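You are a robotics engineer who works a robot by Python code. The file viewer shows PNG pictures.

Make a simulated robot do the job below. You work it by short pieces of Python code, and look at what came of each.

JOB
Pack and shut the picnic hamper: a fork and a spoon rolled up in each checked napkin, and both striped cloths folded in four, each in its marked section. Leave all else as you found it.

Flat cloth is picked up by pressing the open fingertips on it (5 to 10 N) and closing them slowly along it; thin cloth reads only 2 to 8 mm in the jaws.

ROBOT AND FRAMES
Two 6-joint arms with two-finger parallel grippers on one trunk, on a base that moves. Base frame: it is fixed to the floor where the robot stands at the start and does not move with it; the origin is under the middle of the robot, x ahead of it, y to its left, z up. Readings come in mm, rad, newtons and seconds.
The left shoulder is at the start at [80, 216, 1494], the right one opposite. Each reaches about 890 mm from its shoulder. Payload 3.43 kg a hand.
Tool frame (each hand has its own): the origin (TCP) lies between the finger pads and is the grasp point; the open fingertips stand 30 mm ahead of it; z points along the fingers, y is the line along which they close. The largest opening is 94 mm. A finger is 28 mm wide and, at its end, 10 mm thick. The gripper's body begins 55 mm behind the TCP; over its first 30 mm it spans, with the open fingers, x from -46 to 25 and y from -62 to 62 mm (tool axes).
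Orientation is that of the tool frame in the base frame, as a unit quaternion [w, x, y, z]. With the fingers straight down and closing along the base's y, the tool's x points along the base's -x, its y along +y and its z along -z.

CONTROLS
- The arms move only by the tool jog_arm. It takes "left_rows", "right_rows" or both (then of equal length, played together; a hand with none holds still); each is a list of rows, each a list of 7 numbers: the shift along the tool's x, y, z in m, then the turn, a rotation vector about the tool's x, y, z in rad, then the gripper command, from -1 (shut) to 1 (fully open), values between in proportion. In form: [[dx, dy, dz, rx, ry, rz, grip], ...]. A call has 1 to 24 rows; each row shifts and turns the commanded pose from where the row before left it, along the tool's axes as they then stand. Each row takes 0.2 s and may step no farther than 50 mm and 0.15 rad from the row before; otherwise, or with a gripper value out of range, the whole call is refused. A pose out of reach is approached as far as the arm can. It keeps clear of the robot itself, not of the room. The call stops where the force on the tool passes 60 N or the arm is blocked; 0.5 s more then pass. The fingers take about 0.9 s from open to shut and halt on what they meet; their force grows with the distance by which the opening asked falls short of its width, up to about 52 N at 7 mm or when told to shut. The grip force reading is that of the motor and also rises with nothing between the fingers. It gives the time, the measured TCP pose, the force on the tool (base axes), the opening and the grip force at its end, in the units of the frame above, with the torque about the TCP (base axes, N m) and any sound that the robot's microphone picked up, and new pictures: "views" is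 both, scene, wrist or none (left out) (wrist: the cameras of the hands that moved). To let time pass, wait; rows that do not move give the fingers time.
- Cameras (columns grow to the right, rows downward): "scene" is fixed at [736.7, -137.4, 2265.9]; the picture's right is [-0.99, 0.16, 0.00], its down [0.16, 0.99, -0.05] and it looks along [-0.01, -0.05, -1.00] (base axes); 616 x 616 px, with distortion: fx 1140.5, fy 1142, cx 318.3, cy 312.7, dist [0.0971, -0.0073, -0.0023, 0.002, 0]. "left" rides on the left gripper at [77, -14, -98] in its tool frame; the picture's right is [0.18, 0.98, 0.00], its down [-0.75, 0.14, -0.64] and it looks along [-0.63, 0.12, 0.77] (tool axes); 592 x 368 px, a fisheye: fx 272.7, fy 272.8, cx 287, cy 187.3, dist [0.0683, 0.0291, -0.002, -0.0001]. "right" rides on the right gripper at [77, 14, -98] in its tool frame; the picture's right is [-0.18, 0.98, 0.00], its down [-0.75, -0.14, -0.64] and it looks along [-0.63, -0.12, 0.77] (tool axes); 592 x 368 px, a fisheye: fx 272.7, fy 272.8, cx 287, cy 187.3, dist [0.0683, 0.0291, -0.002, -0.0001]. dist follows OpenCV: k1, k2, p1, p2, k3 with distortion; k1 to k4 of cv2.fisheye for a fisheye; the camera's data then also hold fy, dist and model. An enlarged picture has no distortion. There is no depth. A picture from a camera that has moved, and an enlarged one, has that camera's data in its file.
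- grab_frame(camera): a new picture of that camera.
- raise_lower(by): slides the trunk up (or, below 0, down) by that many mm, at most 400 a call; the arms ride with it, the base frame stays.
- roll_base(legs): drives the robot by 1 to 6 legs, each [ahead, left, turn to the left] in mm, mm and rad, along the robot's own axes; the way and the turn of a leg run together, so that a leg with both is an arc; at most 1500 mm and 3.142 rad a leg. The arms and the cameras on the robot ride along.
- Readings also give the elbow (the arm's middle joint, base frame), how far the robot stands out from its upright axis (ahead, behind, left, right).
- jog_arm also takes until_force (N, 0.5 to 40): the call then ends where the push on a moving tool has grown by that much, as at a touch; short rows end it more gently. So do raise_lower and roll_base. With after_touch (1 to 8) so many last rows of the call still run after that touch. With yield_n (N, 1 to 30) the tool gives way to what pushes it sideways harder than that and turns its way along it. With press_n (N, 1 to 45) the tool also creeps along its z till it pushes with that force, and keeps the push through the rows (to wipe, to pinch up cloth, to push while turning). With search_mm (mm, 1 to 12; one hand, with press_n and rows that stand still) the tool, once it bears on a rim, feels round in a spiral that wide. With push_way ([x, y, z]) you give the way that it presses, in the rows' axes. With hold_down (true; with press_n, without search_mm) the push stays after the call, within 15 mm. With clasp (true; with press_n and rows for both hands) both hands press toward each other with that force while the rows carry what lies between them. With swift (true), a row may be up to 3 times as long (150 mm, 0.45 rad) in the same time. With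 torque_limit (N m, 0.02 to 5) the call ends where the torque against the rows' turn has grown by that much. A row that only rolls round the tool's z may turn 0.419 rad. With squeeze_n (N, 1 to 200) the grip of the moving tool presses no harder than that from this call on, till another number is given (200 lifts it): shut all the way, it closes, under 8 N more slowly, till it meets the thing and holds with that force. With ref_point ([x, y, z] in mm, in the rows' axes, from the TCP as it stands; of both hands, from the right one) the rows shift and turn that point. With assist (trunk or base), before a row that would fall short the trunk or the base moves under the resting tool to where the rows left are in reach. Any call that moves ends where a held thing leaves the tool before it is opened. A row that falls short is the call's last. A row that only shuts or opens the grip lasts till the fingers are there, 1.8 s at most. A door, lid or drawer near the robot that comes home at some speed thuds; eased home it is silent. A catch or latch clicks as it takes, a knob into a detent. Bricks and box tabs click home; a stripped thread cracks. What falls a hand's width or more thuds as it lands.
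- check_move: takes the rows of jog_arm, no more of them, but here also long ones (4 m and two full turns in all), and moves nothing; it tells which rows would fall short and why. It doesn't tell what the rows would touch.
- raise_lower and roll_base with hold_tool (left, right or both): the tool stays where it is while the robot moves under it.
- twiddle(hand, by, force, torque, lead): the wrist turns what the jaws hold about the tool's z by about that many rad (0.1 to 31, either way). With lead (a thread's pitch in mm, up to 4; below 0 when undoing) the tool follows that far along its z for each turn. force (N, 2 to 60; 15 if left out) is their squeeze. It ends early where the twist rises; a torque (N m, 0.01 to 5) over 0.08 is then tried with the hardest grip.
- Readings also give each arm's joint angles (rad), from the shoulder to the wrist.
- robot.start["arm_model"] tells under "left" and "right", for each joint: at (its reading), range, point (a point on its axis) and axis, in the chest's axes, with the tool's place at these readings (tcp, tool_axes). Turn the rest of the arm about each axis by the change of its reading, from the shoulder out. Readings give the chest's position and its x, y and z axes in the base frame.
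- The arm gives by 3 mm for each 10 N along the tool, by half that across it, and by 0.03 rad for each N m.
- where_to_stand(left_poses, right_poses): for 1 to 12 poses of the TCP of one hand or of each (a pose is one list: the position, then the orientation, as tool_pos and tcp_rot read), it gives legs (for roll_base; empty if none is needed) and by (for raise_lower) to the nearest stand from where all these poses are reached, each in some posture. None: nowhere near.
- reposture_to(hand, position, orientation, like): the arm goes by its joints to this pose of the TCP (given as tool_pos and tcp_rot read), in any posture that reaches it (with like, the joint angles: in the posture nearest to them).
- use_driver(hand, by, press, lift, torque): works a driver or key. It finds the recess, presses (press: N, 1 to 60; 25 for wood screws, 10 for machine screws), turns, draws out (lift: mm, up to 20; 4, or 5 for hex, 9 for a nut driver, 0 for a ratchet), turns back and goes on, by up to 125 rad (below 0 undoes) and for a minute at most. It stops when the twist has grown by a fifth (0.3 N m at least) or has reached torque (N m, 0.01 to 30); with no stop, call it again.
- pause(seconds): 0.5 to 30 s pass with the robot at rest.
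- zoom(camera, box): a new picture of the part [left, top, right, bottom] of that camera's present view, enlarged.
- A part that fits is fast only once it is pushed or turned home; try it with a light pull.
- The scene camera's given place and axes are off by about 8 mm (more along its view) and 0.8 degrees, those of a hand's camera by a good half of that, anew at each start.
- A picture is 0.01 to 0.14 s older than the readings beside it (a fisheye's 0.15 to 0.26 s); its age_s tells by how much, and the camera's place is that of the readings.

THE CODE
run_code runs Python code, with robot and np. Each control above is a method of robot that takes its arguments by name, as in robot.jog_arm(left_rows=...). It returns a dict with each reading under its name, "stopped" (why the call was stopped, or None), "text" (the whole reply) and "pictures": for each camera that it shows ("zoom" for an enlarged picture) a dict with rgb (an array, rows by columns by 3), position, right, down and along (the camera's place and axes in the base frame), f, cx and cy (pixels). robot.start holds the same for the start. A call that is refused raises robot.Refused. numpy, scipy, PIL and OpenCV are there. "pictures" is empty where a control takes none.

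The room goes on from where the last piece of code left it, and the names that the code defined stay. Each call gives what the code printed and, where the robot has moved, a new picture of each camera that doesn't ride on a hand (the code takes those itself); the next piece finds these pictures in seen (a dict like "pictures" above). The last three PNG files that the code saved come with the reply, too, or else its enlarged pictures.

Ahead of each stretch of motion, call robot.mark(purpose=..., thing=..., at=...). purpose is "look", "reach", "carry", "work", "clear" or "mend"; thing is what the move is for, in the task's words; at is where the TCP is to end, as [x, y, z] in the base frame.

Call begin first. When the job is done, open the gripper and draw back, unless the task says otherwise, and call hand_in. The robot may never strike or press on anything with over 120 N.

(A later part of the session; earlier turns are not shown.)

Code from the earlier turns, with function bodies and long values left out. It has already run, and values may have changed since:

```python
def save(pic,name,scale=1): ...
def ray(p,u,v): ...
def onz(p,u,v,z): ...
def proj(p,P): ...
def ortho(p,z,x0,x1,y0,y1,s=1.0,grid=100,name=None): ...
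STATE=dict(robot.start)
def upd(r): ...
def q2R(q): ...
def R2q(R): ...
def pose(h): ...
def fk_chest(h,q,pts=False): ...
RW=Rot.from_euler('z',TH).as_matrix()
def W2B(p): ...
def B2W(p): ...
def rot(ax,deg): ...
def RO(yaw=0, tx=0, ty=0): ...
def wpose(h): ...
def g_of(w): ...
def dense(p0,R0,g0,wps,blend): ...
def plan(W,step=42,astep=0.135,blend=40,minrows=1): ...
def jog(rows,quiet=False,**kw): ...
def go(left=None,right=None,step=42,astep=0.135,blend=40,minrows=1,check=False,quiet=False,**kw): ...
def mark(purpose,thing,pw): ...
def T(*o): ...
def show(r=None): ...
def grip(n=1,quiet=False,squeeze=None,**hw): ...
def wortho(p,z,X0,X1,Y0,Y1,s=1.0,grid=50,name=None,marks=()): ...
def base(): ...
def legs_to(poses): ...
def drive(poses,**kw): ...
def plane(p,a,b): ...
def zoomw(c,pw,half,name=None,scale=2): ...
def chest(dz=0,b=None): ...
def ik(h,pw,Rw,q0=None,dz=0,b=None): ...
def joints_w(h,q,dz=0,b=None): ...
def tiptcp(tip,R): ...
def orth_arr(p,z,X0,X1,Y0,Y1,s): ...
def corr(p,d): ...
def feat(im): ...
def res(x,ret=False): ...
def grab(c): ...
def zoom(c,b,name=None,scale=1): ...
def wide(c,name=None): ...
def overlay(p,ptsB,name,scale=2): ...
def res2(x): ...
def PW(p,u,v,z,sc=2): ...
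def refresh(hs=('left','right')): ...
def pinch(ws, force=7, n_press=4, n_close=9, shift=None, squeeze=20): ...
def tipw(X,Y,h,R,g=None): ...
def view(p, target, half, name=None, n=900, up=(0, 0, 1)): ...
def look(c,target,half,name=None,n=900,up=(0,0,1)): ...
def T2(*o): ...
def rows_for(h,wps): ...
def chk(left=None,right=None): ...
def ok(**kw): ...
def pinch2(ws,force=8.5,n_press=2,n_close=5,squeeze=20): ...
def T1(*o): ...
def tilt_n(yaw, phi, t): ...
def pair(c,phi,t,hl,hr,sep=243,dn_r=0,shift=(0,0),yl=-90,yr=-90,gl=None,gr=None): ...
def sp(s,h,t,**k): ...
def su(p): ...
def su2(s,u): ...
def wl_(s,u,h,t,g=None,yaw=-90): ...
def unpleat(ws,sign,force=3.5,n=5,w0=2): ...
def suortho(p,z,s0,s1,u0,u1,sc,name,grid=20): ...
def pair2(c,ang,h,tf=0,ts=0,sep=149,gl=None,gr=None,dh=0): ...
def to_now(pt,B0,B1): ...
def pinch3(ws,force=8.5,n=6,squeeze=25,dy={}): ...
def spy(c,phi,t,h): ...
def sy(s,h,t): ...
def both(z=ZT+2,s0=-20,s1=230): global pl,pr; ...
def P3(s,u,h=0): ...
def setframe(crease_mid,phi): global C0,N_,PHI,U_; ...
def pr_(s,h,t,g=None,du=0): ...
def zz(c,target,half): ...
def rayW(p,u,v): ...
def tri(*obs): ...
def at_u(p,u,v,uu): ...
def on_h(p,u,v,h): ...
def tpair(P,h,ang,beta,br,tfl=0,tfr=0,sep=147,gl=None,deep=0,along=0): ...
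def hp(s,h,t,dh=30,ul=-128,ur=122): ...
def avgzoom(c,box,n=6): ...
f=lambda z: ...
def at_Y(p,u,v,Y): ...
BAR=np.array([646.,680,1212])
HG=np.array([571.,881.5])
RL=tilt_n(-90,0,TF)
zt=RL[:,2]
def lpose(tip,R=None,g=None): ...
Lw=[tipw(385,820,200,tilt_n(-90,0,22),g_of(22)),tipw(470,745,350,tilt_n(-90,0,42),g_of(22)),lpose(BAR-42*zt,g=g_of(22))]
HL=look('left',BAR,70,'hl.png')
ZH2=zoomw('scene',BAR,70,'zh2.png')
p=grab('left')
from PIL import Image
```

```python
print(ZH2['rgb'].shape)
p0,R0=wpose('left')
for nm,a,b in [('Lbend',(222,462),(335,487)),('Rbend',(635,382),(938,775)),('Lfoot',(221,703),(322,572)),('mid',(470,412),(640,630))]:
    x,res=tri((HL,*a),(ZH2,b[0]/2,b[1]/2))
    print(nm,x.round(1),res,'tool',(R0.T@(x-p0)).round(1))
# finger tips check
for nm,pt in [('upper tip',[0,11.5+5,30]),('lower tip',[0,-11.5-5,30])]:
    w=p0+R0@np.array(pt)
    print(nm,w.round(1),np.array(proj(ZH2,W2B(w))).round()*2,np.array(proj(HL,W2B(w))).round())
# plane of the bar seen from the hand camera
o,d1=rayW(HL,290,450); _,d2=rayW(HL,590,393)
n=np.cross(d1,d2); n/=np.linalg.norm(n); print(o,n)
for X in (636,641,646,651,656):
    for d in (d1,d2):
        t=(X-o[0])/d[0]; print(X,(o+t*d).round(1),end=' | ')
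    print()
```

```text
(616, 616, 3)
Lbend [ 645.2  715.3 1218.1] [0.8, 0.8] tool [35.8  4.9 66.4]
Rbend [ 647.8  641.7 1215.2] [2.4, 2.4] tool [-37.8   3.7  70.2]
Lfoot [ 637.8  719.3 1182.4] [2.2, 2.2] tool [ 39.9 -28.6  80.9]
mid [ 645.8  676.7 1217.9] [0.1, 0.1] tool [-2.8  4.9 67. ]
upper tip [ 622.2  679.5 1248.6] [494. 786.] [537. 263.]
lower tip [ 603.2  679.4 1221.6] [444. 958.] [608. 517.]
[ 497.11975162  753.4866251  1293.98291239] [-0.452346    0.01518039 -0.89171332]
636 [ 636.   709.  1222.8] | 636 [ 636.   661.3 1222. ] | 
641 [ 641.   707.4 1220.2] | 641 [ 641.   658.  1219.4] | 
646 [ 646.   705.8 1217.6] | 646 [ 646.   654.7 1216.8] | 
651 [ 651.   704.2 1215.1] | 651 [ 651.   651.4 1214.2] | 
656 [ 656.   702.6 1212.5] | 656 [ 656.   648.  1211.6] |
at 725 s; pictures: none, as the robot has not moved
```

```python
BAR=np.array([646.,679.,1217.5])
zt=RL[:,2]; yt=RL[:,1]
def barpose(b,depth=15,g=None): return lpose(np.array(b)+depth*zt,g=g)
def arcpt(a,r=None):
    r=RAD if r is None else r
    return np.array([HG[0]-r*np.cos(np.radians(a)),679.,HG[1]+r*np.sin(np.radians(a))])
RAD=np.hypot(BAR[0]-HG[0],BAR[2]-HG[1]); A0=np.degrees(np.arctan2(BAR[2]-HG[1],-(BAR[0]-HG[0])))
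print(RAD,A0)
print(barpose(BAR,15,g_of(23)))
# reach check of the whole way
good=ok(left=[barpose(BAR,15,g_of(23))]+[barpose(arcpt(a),15,g_of(23)) for a in np.linspace(A0,0,12)[1:]],blend=5)
if good:
    mark('reach','hamper lid handle',BAR-15*zt)
    r=go(left=[barpose(BAR,-12,g_of(23)),barpose(BAR,15,g_of(23))],step=14,blend=5,until_force=8)
    upd(robot.pause(seconds=0.5))
    H2=look('left',BAR,70,'hl.png'); Z2=zoomw('scene',BAR,70,'zh2.png')
    print(wpose('left')[0])
```

```text
344.26879033685293 102.58296249407694
(array([ 633.71271934,  679.        , 1226.10364655]), array([[-0.        ,  0.57357644,  0.81915204],
       [ 1.        ,  0.        ,  0.        ],
       [-0.        ,  0.81915204, -0.57357644]]), -0.5106382978723405)
16 every row is in reach
t=727.9 | l W[ 633.4  679.1 1226.2] z[ 0.82  0.   -0.58] w=23.1 gf=0.0 F=[-0.9 -0.8  1.6] | r W[235.9 270.7 972.3] z[ 0.5  -0.01 -0.87] w=93.8 gf=0.1 F=[-5.3  1.5  0.4] 
[ 633.7987914   679.20193022 1225.7       ]
at 728 s; pictures: scene, hl.png, zh2.png
```

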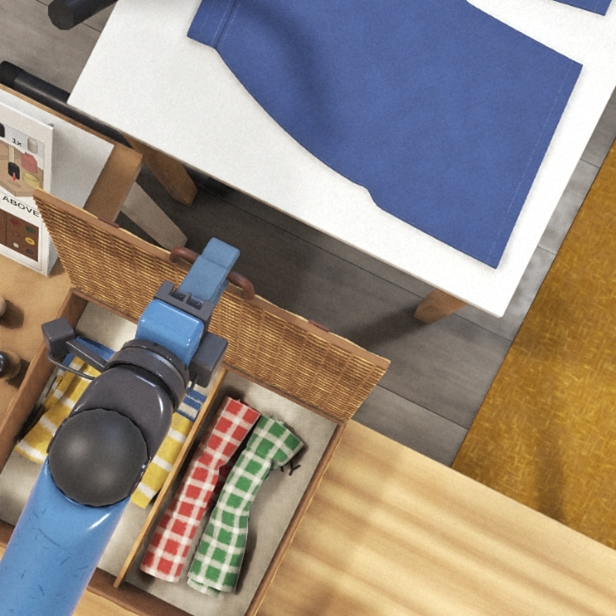

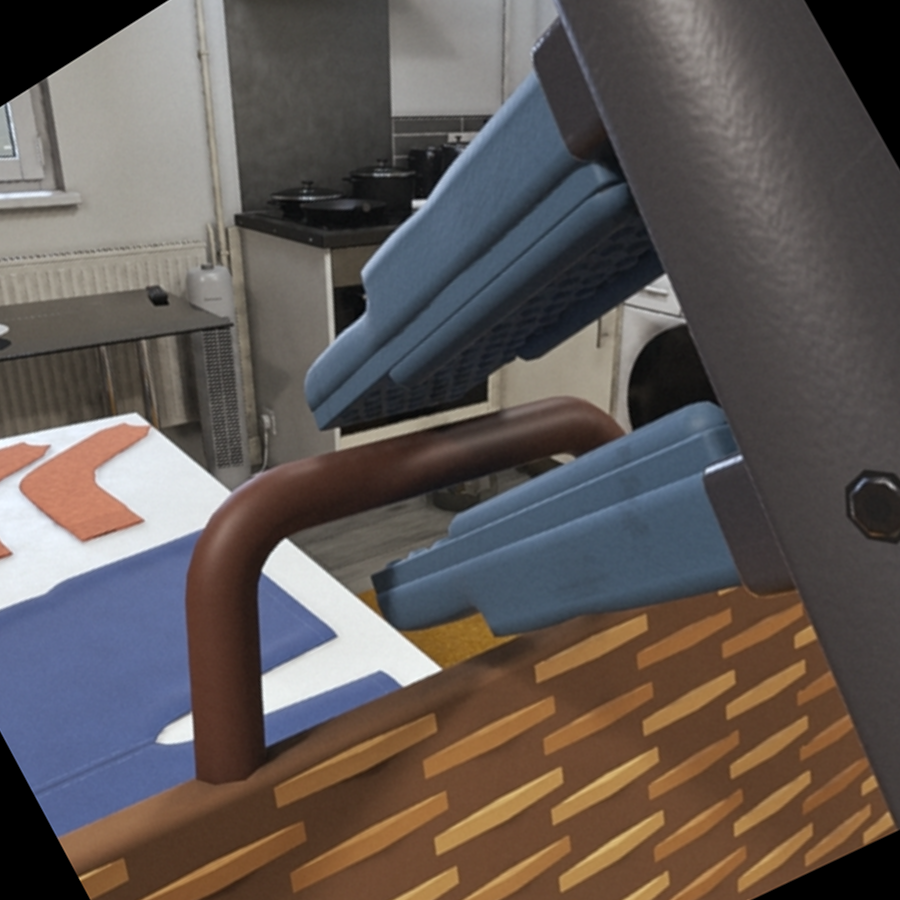

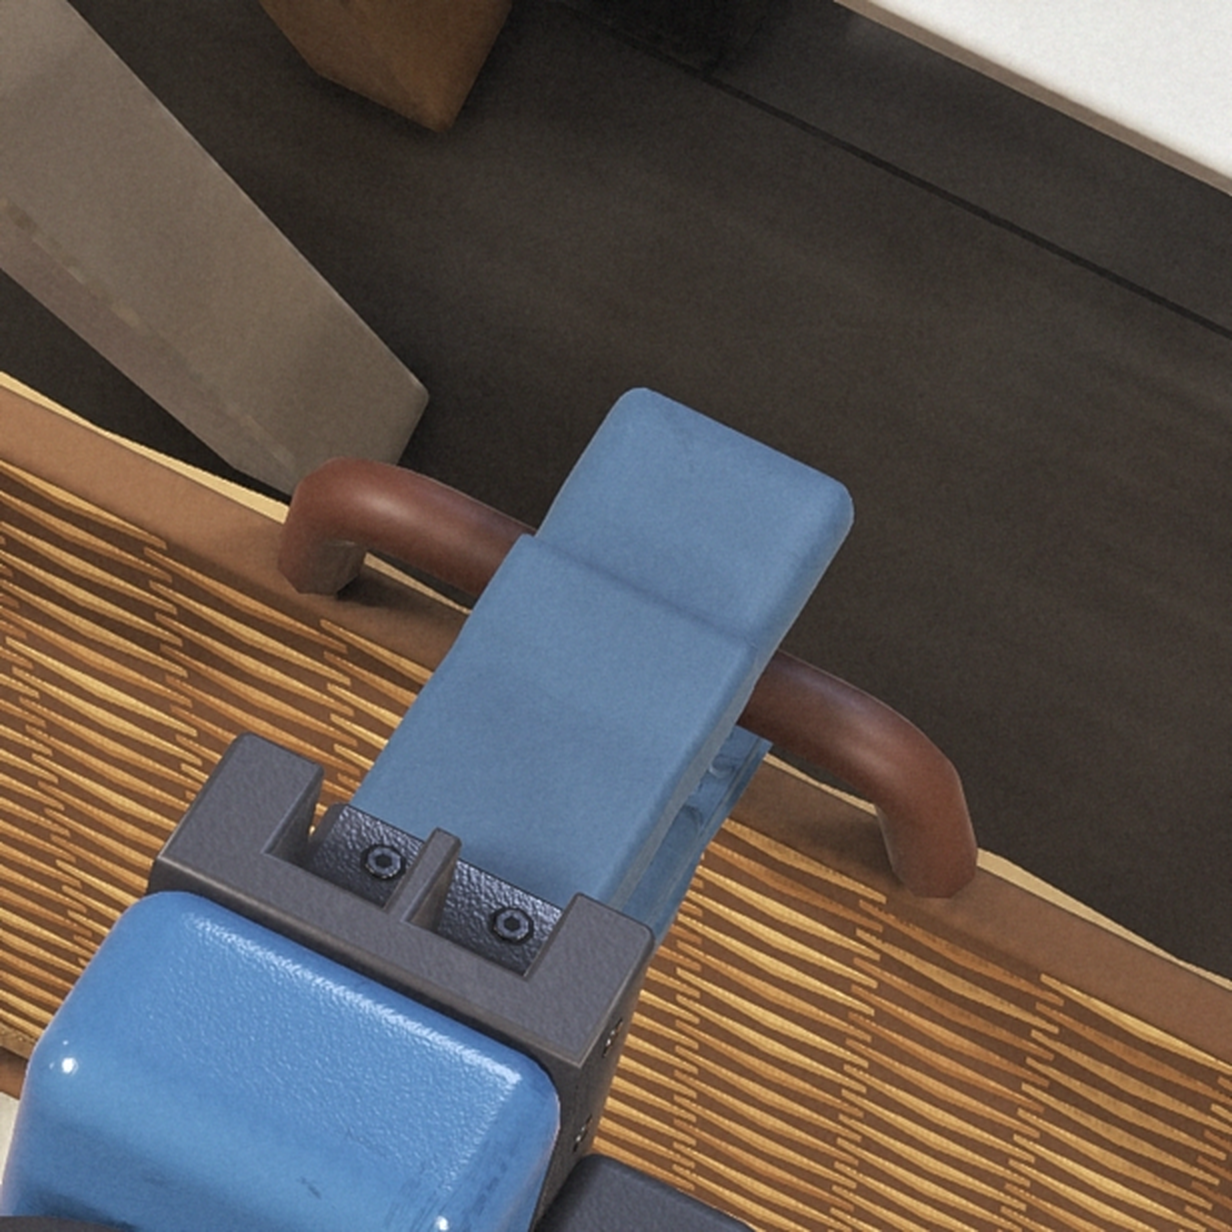

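```python
p0,R0=wpose('left')
for nm,a,b in [('Lbend',(222,462),(226,520)),('Lfoot',(221,703),(229,772))]:
    x,res=tri((HL,*a),(H2,*b)); print(nm,x.round(1),res,'tool',(R0.T@(x-p0)).round(1))
mark('work','hamper lid',arcpt(A0-25)-15*zt)
r=grip(left=0,squeeze=15)
w=r['left']['opening'] if 'left' in r and isinstance(r['left'],dict) and 'opening' in r['left'] else None
print(w, r['text'][:900])
```

```text
Lbend [ 648.8  715.1 1215.5] [0.9, 0.9] tool [35.8  0.4 18.1]
Lfoot [ 639.   721.5 1182. ] [0.3, 0.3] tool [ 42.3 -32.6  29.4]
t=729.9 | l W[ 633.7  679.5 1226. ] z[ 0.82 -0.   -0.58] w=9.8 gf=18.9 F=[-3.6  1.5  2.9] | r W[235.7 270.7 972.3] z[ 0.5  -0.01 -0.87] w=93.8 gf=0.0 F=[-5.4  1.4  0.4] 
   {'left_mean force': [1.42, 0.4, 2.66], 'right_mean force': [4.33, 3.55, 0.38]}
None t: 729.9
left_tool_pos: [826.2, -242.5, 1226.0]
left_tcp_rot: [0.438, 0.844, -0.276, -0.138]
left_wrist_force: [3.3, 2.1, 2.9]
left_mean force: [1.42, 0.4, 2.66]
left_torque: [0.11, -0.47, -0.34]
left_gripper_width: 9.8
left_grasp_force: 18.9
left_joint angles: [-0.166, 1.056, 0.0, 1.061, -0.051, -1.162, -1.531]
left_elbow: [1106.0, 120.0, 1212.0]
right_tool_pos: [724.5, 318.9, 972.3]
right_tcp_rot: [-0.082, 0.294, 0.92, -0.245]
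right_wrist_force: [4.3, 3.6, 0.4]
right_mean force: [4.33, 3.55, 0.38]
right_torque: [-0.29, 0.39, 0.0]
right_gripper_width: 93.8
right_grasp_force: 0.0
right_joint angles: [0.173, -0.199, 0.0, 2.391, 0.028, -1.67, -1.628]
right_elbow: [962.0, 618.0, 995.0]
left joints allow a turn about the tool's z of: [1.396, -4.538]
trunk travel left (down, up): [-689.0, 151.0]
robot x, y, heading: [1164.6, 556.2, -2.078]
stands out: [900.0, 400.0, 360.0, 370.0]
chest positi
at 730 s; pictures: scene
```

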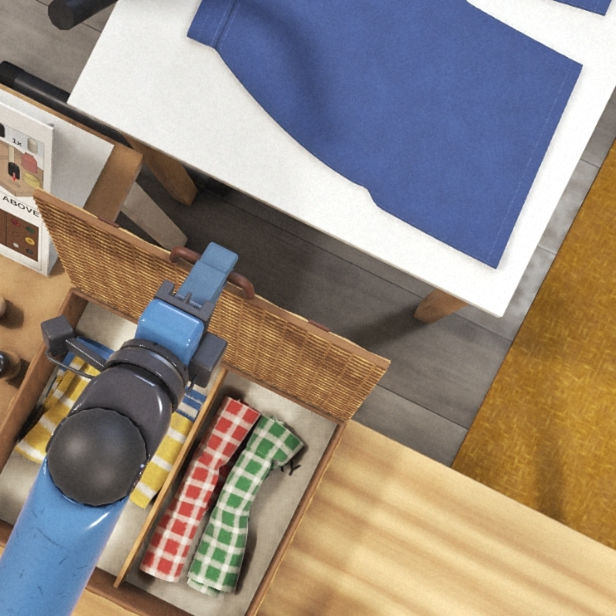

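```python
def arcrows(a0,a1,da=4.,r0=None,r1=None):
    r0=RAD if r0 is None else r0; r1=r0 if r1 is None else r1
    n=max(1,int(np.ceil(abs(a1-a0)/da))); A=np.linspace(a0,a1,n+1); Rr=np.linspace(r0,r1,n+1)
    P=[arcpt(a,r) for a,r in zip(A,Rr)]
    return [[*(RL.T@(P[i+1]-P[i])/1000),0,0,0,-1] for i in range(n)]
def frad(a):
    F=np.array(STATE['left_wrist_force'])@RW
    er=np.array([-np.cos(np.radians(a)),0,np.sin(np.radians(a))]); et=np.array([np.sin(np.radians(a)),0,np.cos(np.radians(a))])
    print('angle %.0f radial(out) %.1f tangential(opening) %.1f Y %.1f'%(a,F@er,F@et,F[1]))
mark('work','hamper lid',arcpt(0)-15*zt)
r=jog({'left':arcrows(A0,70)})
frad(70)
H3=look('left',arcpt(70),70,'hl.png')
```

```text
t=732.1 | l W[ 439.7  679.4 1215.2] z[ 0.82  0.   -0.57] w=9.8 gf=18.3 F=[ 0.8 -0.9  4. ] | r W[235.3 270.6 972.6] z[ 0.5  -0.   -0.87] w=93.8 gf=0.2 F=[-4.7  1.9  0.4] 
angle 70 radial(out) 3.5 tangential(opening) 2.1 Y -0.9
at 732 s; pictures: scene, hl.png
```

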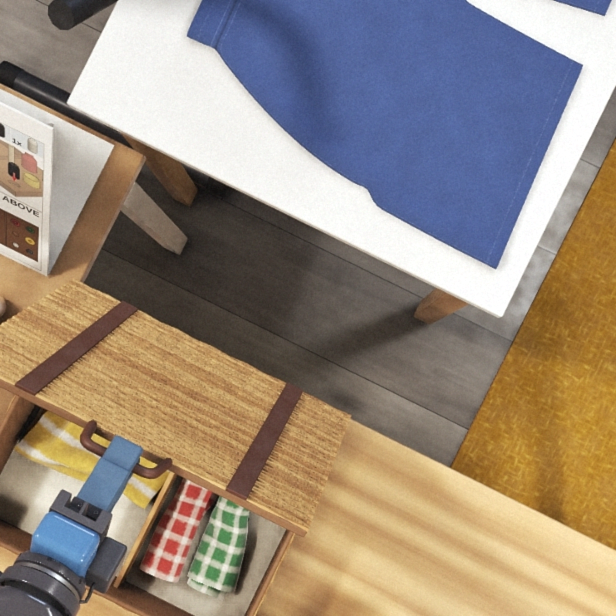

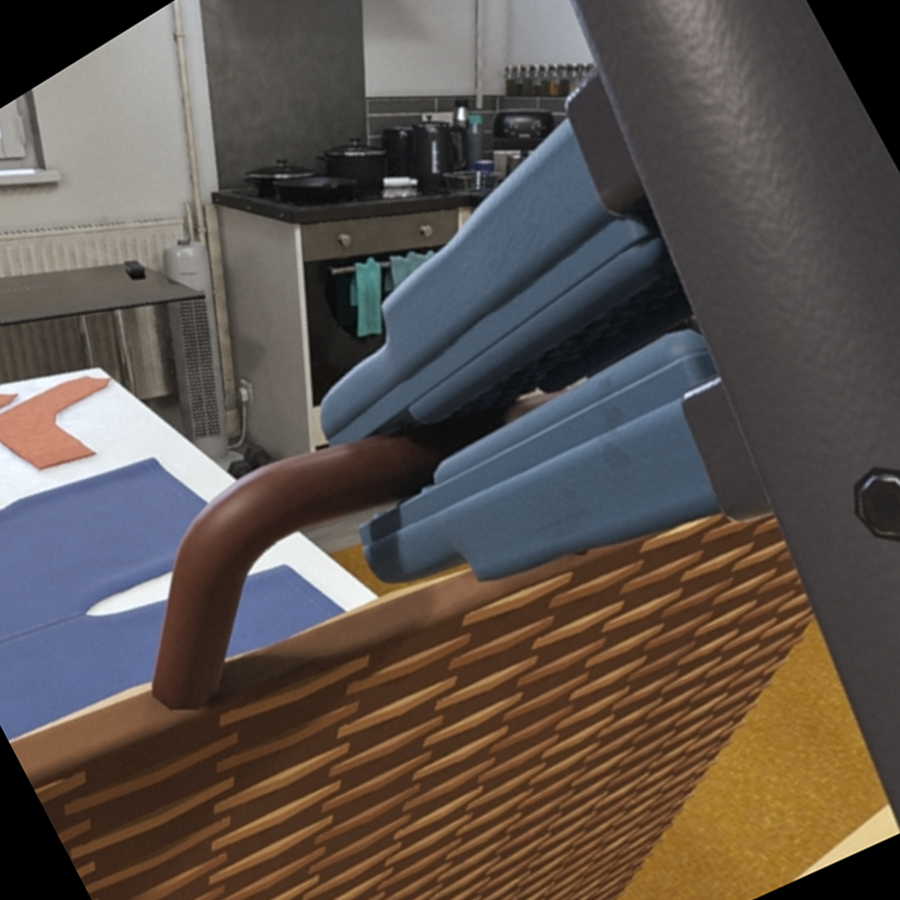

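```python
r=jog({'left':arcrows(70,28)})
frad(28)
H3=look('left',arcpt(28),70,'hl.png')
p=grab('left'); Image.fromarray(p['rgb']).resize((1184,736),Image.LANCZOS).save('lraw.png')
```

```text
t=734.7 | l W[ 253.2  679.6 1052.8] z[ 0.82 -0.   -0.57] w=9.8 gf=18.8 F=[-0.1 -1.7  2.8] | r W[235.5 270.4 972.4] z[ 0.5  -0.   -0.87] w=93.8 gf=0.1 F=[-4.8  2.   0.7] 
angle 28 radial(out) 1.4 tangential(opening) 2.4 Y -1.7
at 735 s; pictures: scene, hl.png, lraw.png
```

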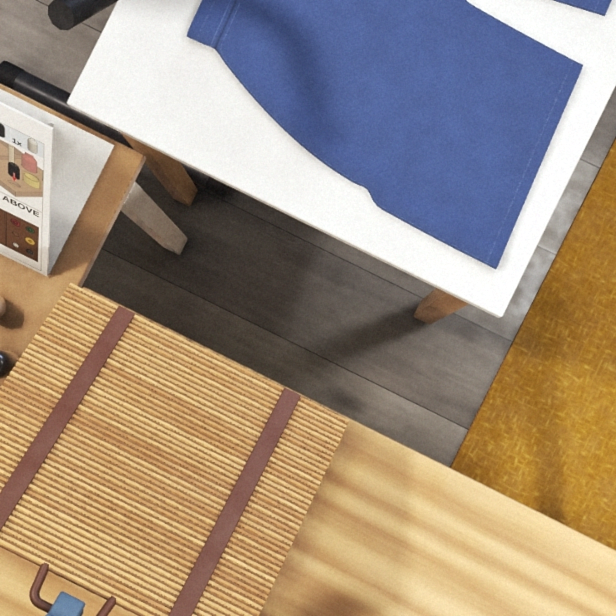

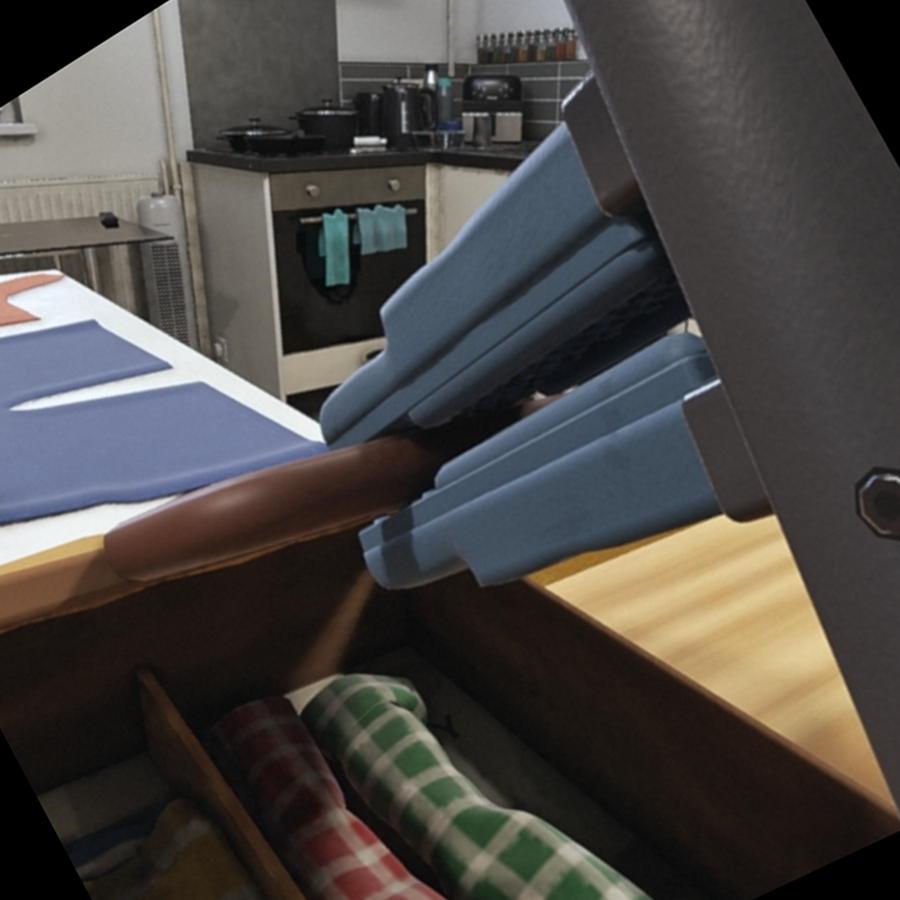

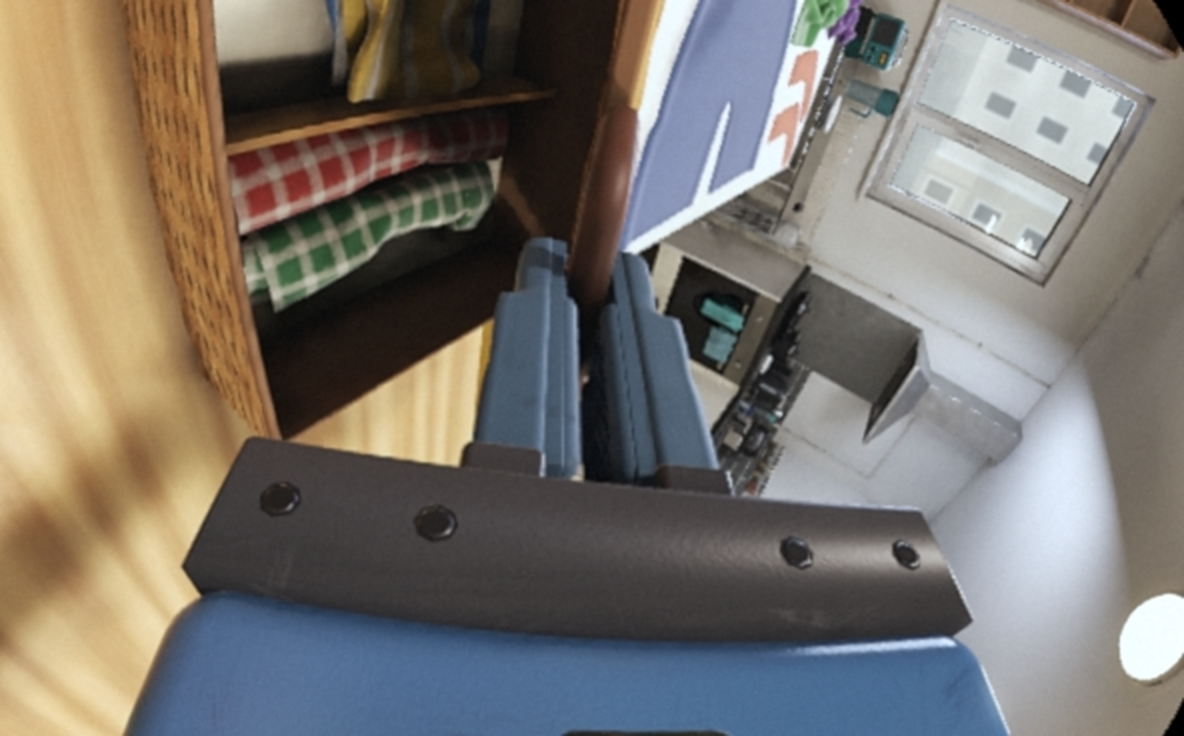

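```python
r=jog({'left':arcrows(28,12)+arcrows(12,6,3)+arcrows(6,4,2)})
frad(4)
r=jog({'left':arcrows(4,-1.5,0.6)},until_force=6)
print([l for l in r['text'].split('\n') if 'sound' in l.lower() or 'click' in l.lower() or 'thud' in l.lower()])
r=upd(robot.pause(seconds=0.5)); show(r)
p0,R0=wpose('left'); print('bar',(p0+16.5*R0[:,2]).round(1))
H3=look('left',arcpt(0),90,'hl.png')
p=grab('left'); Image.fromarray(p['rgb']).resize((1184,736),Image.LANCZOS).save('lraw.png')
```

```text
t=736.5 | l W[213.8 680.2 914.8] z[ 0.82 -0.   -0.57] w=9.8 gf=18.7 F=[-0.5 -1.7  2.7] | r W[235.8 270.5 972.3] z[ 0.5  -0.   -0.87] w=93.8 gf=0.0 F=[-4.7  1.8  0.2] 
angle 4 radial(out) 0.7 tangential(opening) 2.7 Y -1.7
t=738.8 | l W[213.1 680.3 894.2] z[ 0.82 -0.   -0.57] w=9.8 gf=18.4 F=[ 0.2 -2.4  3.4] | r W[235.3 270.2 972.3] z[ 0.5  -0.   -0.87] w=93.8 gf=0.1 F=[-4.7  1.7  0.6] 
  STOPPED: stopped in row 9 (left hand): the force on the tool changed by as much as was asked; the commanded pose now lies on the row's line, as far along as the tool got
[]
t=739.3 | l W[213.1 680.3 894.2] z[ 0.82 -0.   -0.57] w=9.8 gf=18.8 F=[ 0.4 -3.3  2.8] | r W[235.5 270.2 972.4] z[ 0.5  -0.   -0.87] w=93.8 gf=0.0 F=[-4.8  1.7  0.6] 
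   {'left_mean force': [-1.6, 1.7, 3.61], 'right_mean force': [4.13, 2.88, 0.57]}
bar [226.6 680.2 884.7]
at 739 s; pictures: scene, hl.png, lraw.png
```

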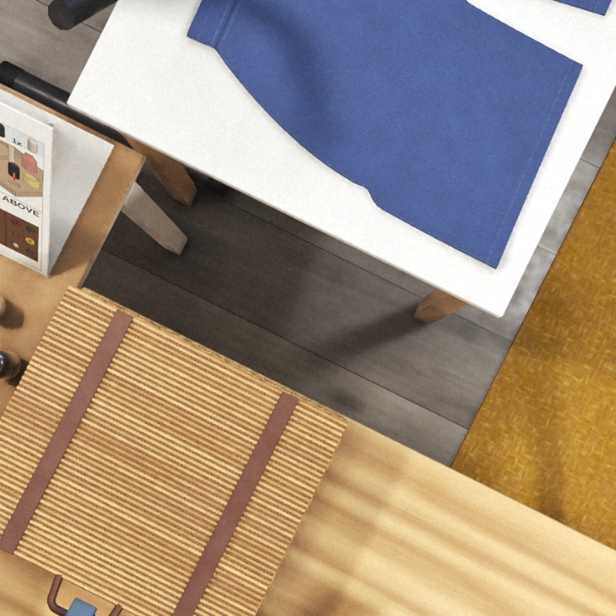

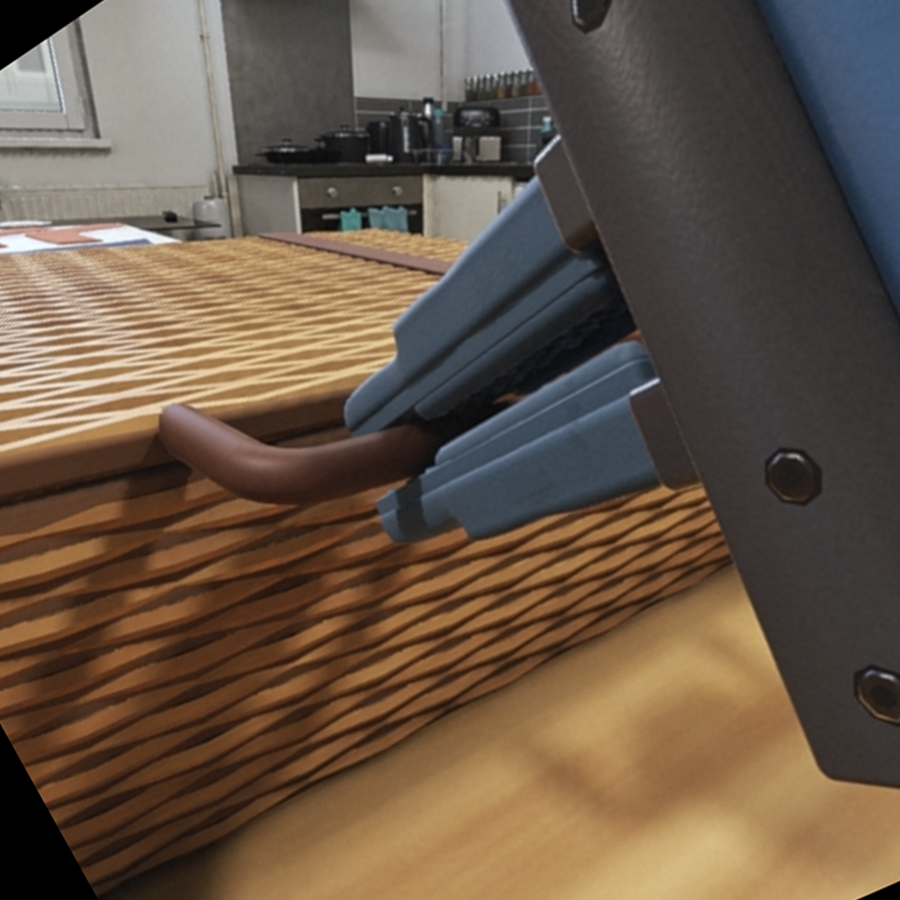

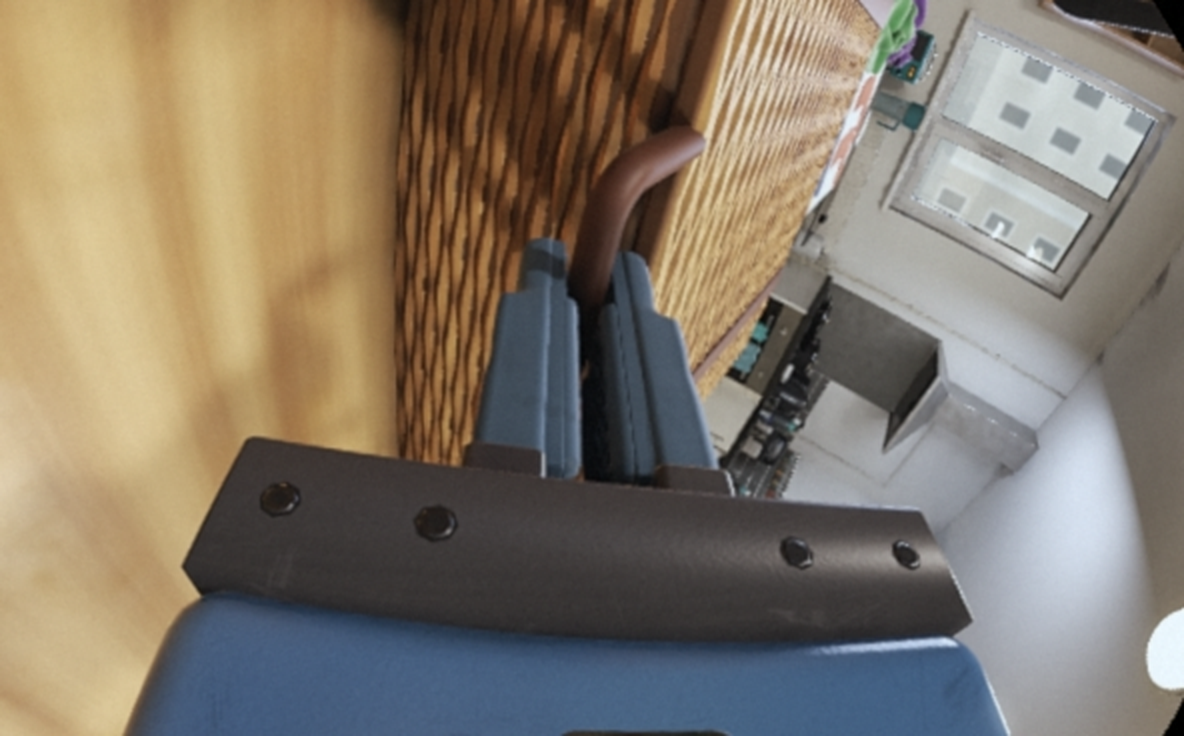

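```python
G1=look('left',np.array([258,750,878.]),35,'g1.png')
G2=look('right',np.array([330,497,870.]),130,'g2.png')
p=grab('right'); Image.fromarray(p['rgb']).resize((1184,736),Image.LANCZOS).save('rraw.png')
```

```text
at 739 s; pictures: g1.png, g2.png, rraw.png
```

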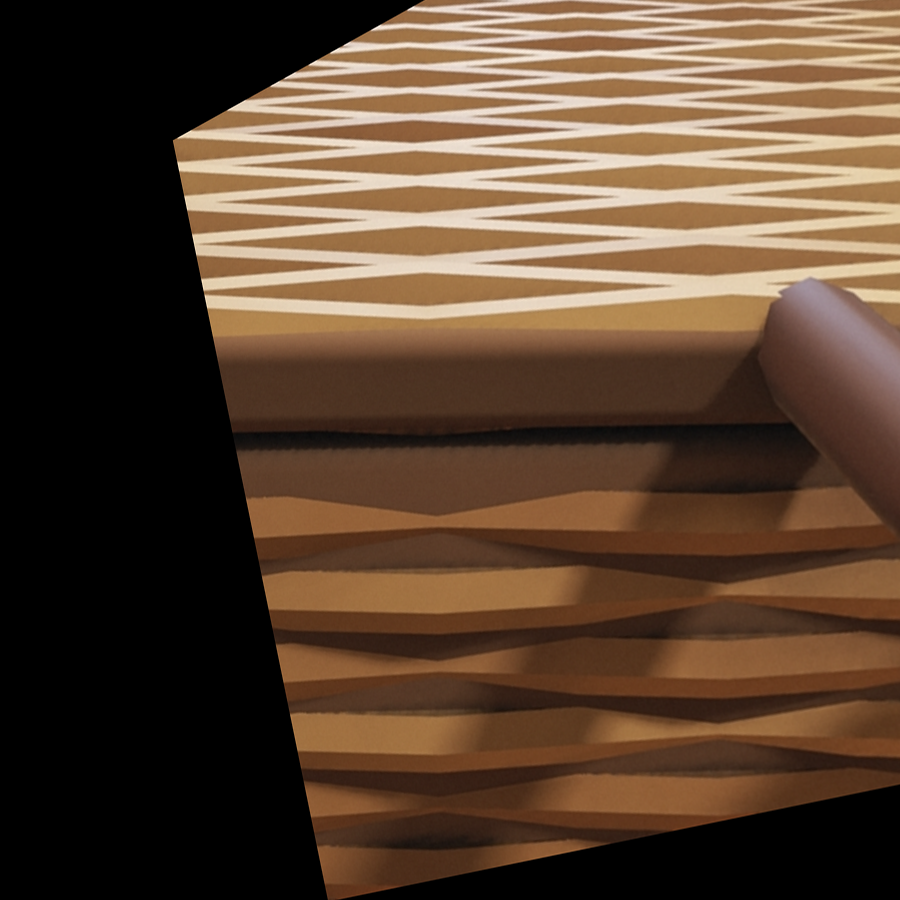

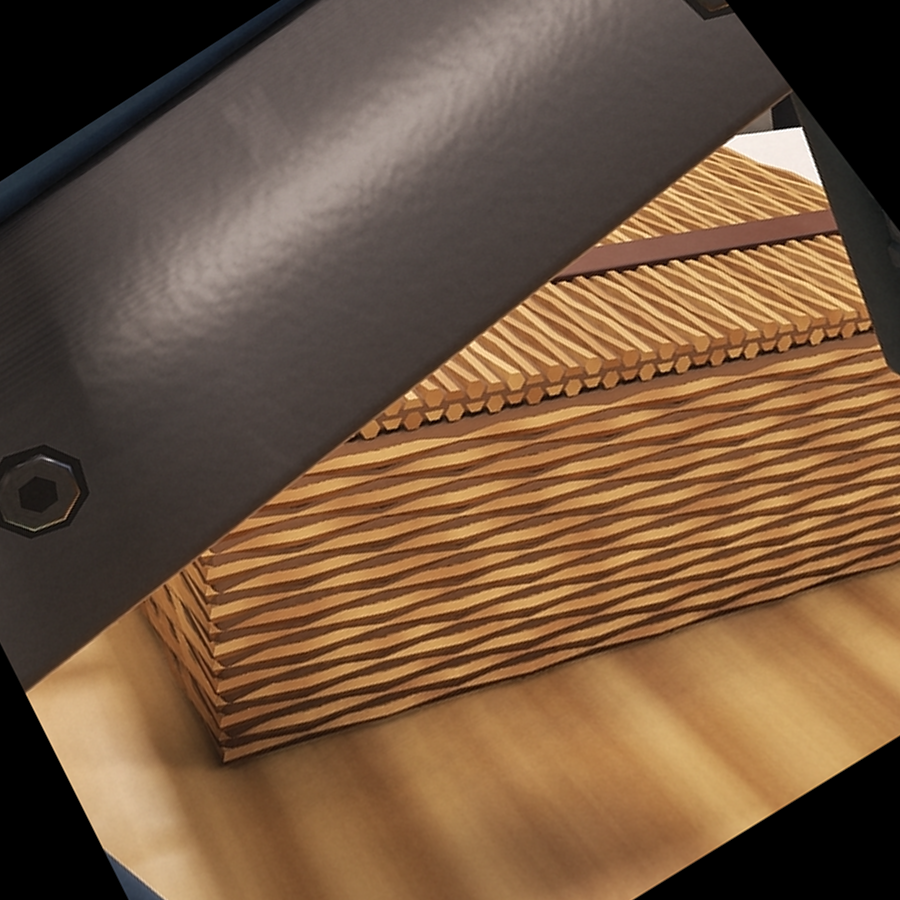

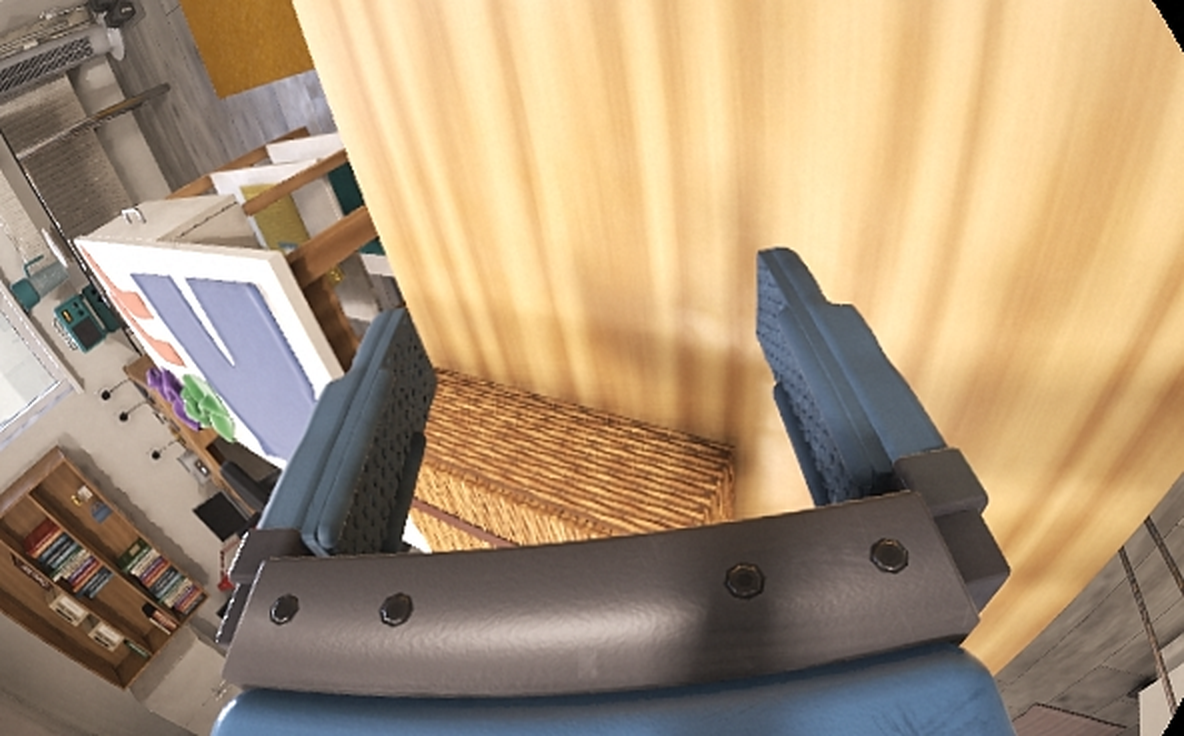

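```python
p0,R0=wpose('left')
e1=p0-30*zt; e2=p0-70*zt+np.array([0,0,10]); e3=p0-95*zt+np.array([0,0,45])
wp=[(e1,RL,g_of(22)),(e2,RL,g_of(55)),(e3,RL,g_of(94))]
print(e3)
if ok(left=wp,step=25,blend=10):
    mark('clear','hamper lid handle',e3)
    grip(left=22,squeeze=200)
    r=go(left=wp,step=25,blend=10)
    r=upd(robot.pause(seconds=0.7)); show(r)
    G1=look('left',np.array([258,680,860.]),150,'g1.png')
    p=grab('left'); Image.fromarray(p['rgb']).resize((1184,736),Image.LANCZOS).save('lraw.png')
    s0=robot.start['pictures']['scene']['rgb']; s1=grab('scene')['rgb']
    Image.fromarray(np.hstack([s0,s1])).save('cmp.png')
```

```text
[135.24488673 680.28071477 993.68976145]
6 every row is in reach
t=741.3 | l W[213.5 679.3 894.1] z[ 0.82  0.   -0.58] w=21.7 gf=0.0 F=[-0.4  1.6  0.7] | r W[235.6 270.6 972.4] z[ 0.5  -0.   -0.87] w=93.8 gf=0.0 F=[-4.7  1.7  0.6] 
   {'left_mean force': [-0.1, 0.96, 2.06], 'right_mean force': [4.13, 2.91, 0.57]}
t=743.0 | l W[135.4 681.3 994. ] z[ 0.82 -0.   -0.58] w=94.1 gf=0.1 F=[0.2 0.6 0.9] | r W[235.6 270.6 972.4] z[ 0.5  -0.01 -0.87] w=93.8 gf=0.1 F=[-4.3  1.9  0.4] 
t=743.7 | l W[135.7 681.3 993.7] z[ 0.82 -0.   -0.58] w=94.1 gf=0.1 F=[0.1 0.4 0.9] | r W[235.6 270.6 972.4] z[ 0.5  -0.01 -0.87] w=93.8 gf=0.1 F=[-4.2  1.8  0.4] 
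   {'left_mean force': [0.31, -0.35, 0.89], 'right_mean force': [3.96, 2.43, 0.4]}
at 744 s; pictures: scene, g1.png, lraw.png, cmp.png
```

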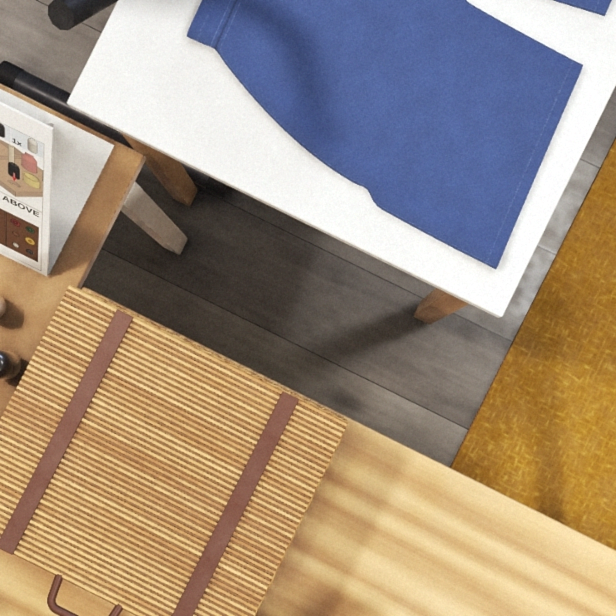

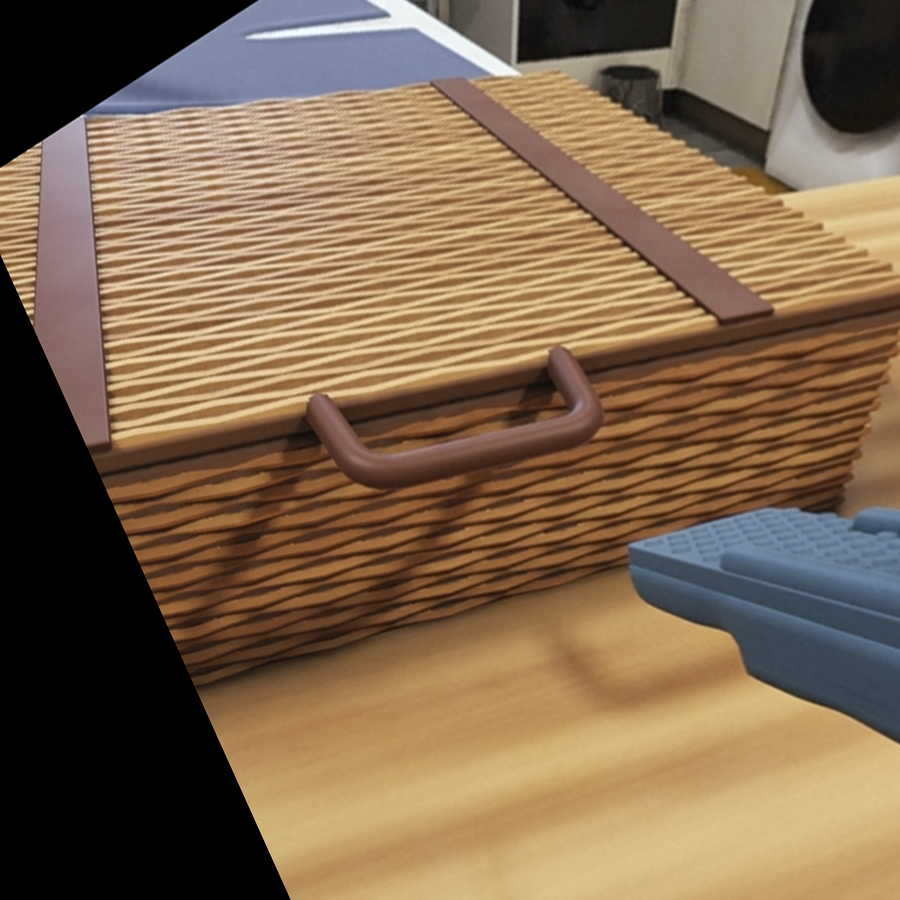

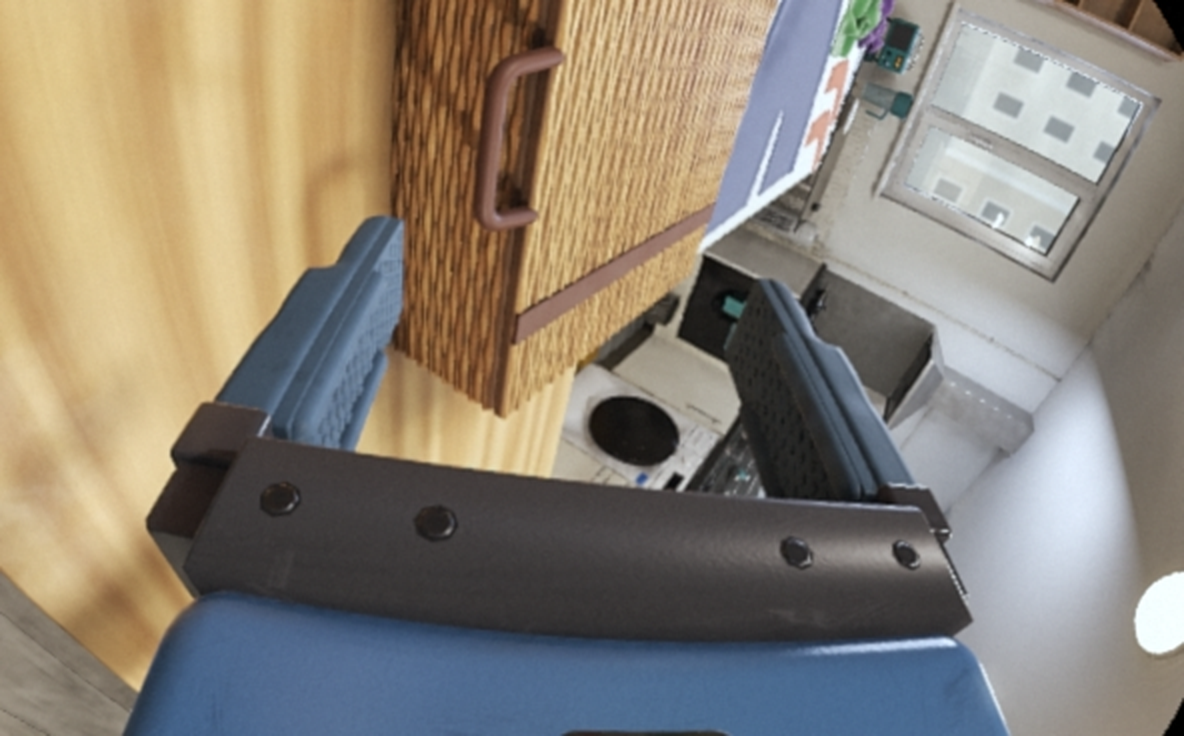

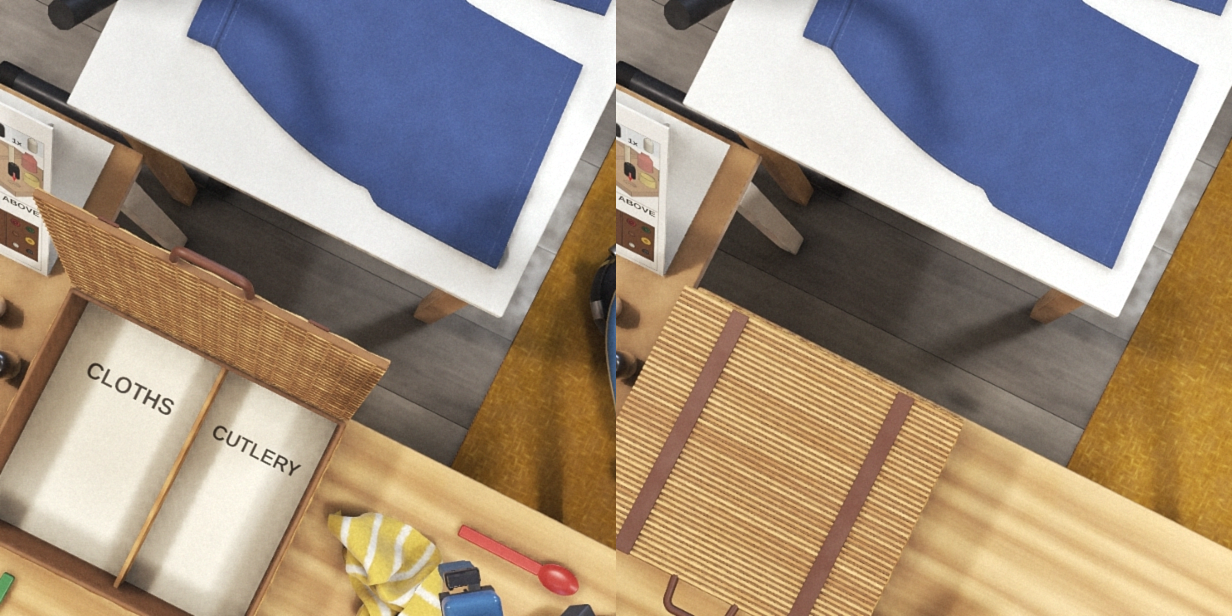

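Request:
hand_in()

```text
Handed in.
```

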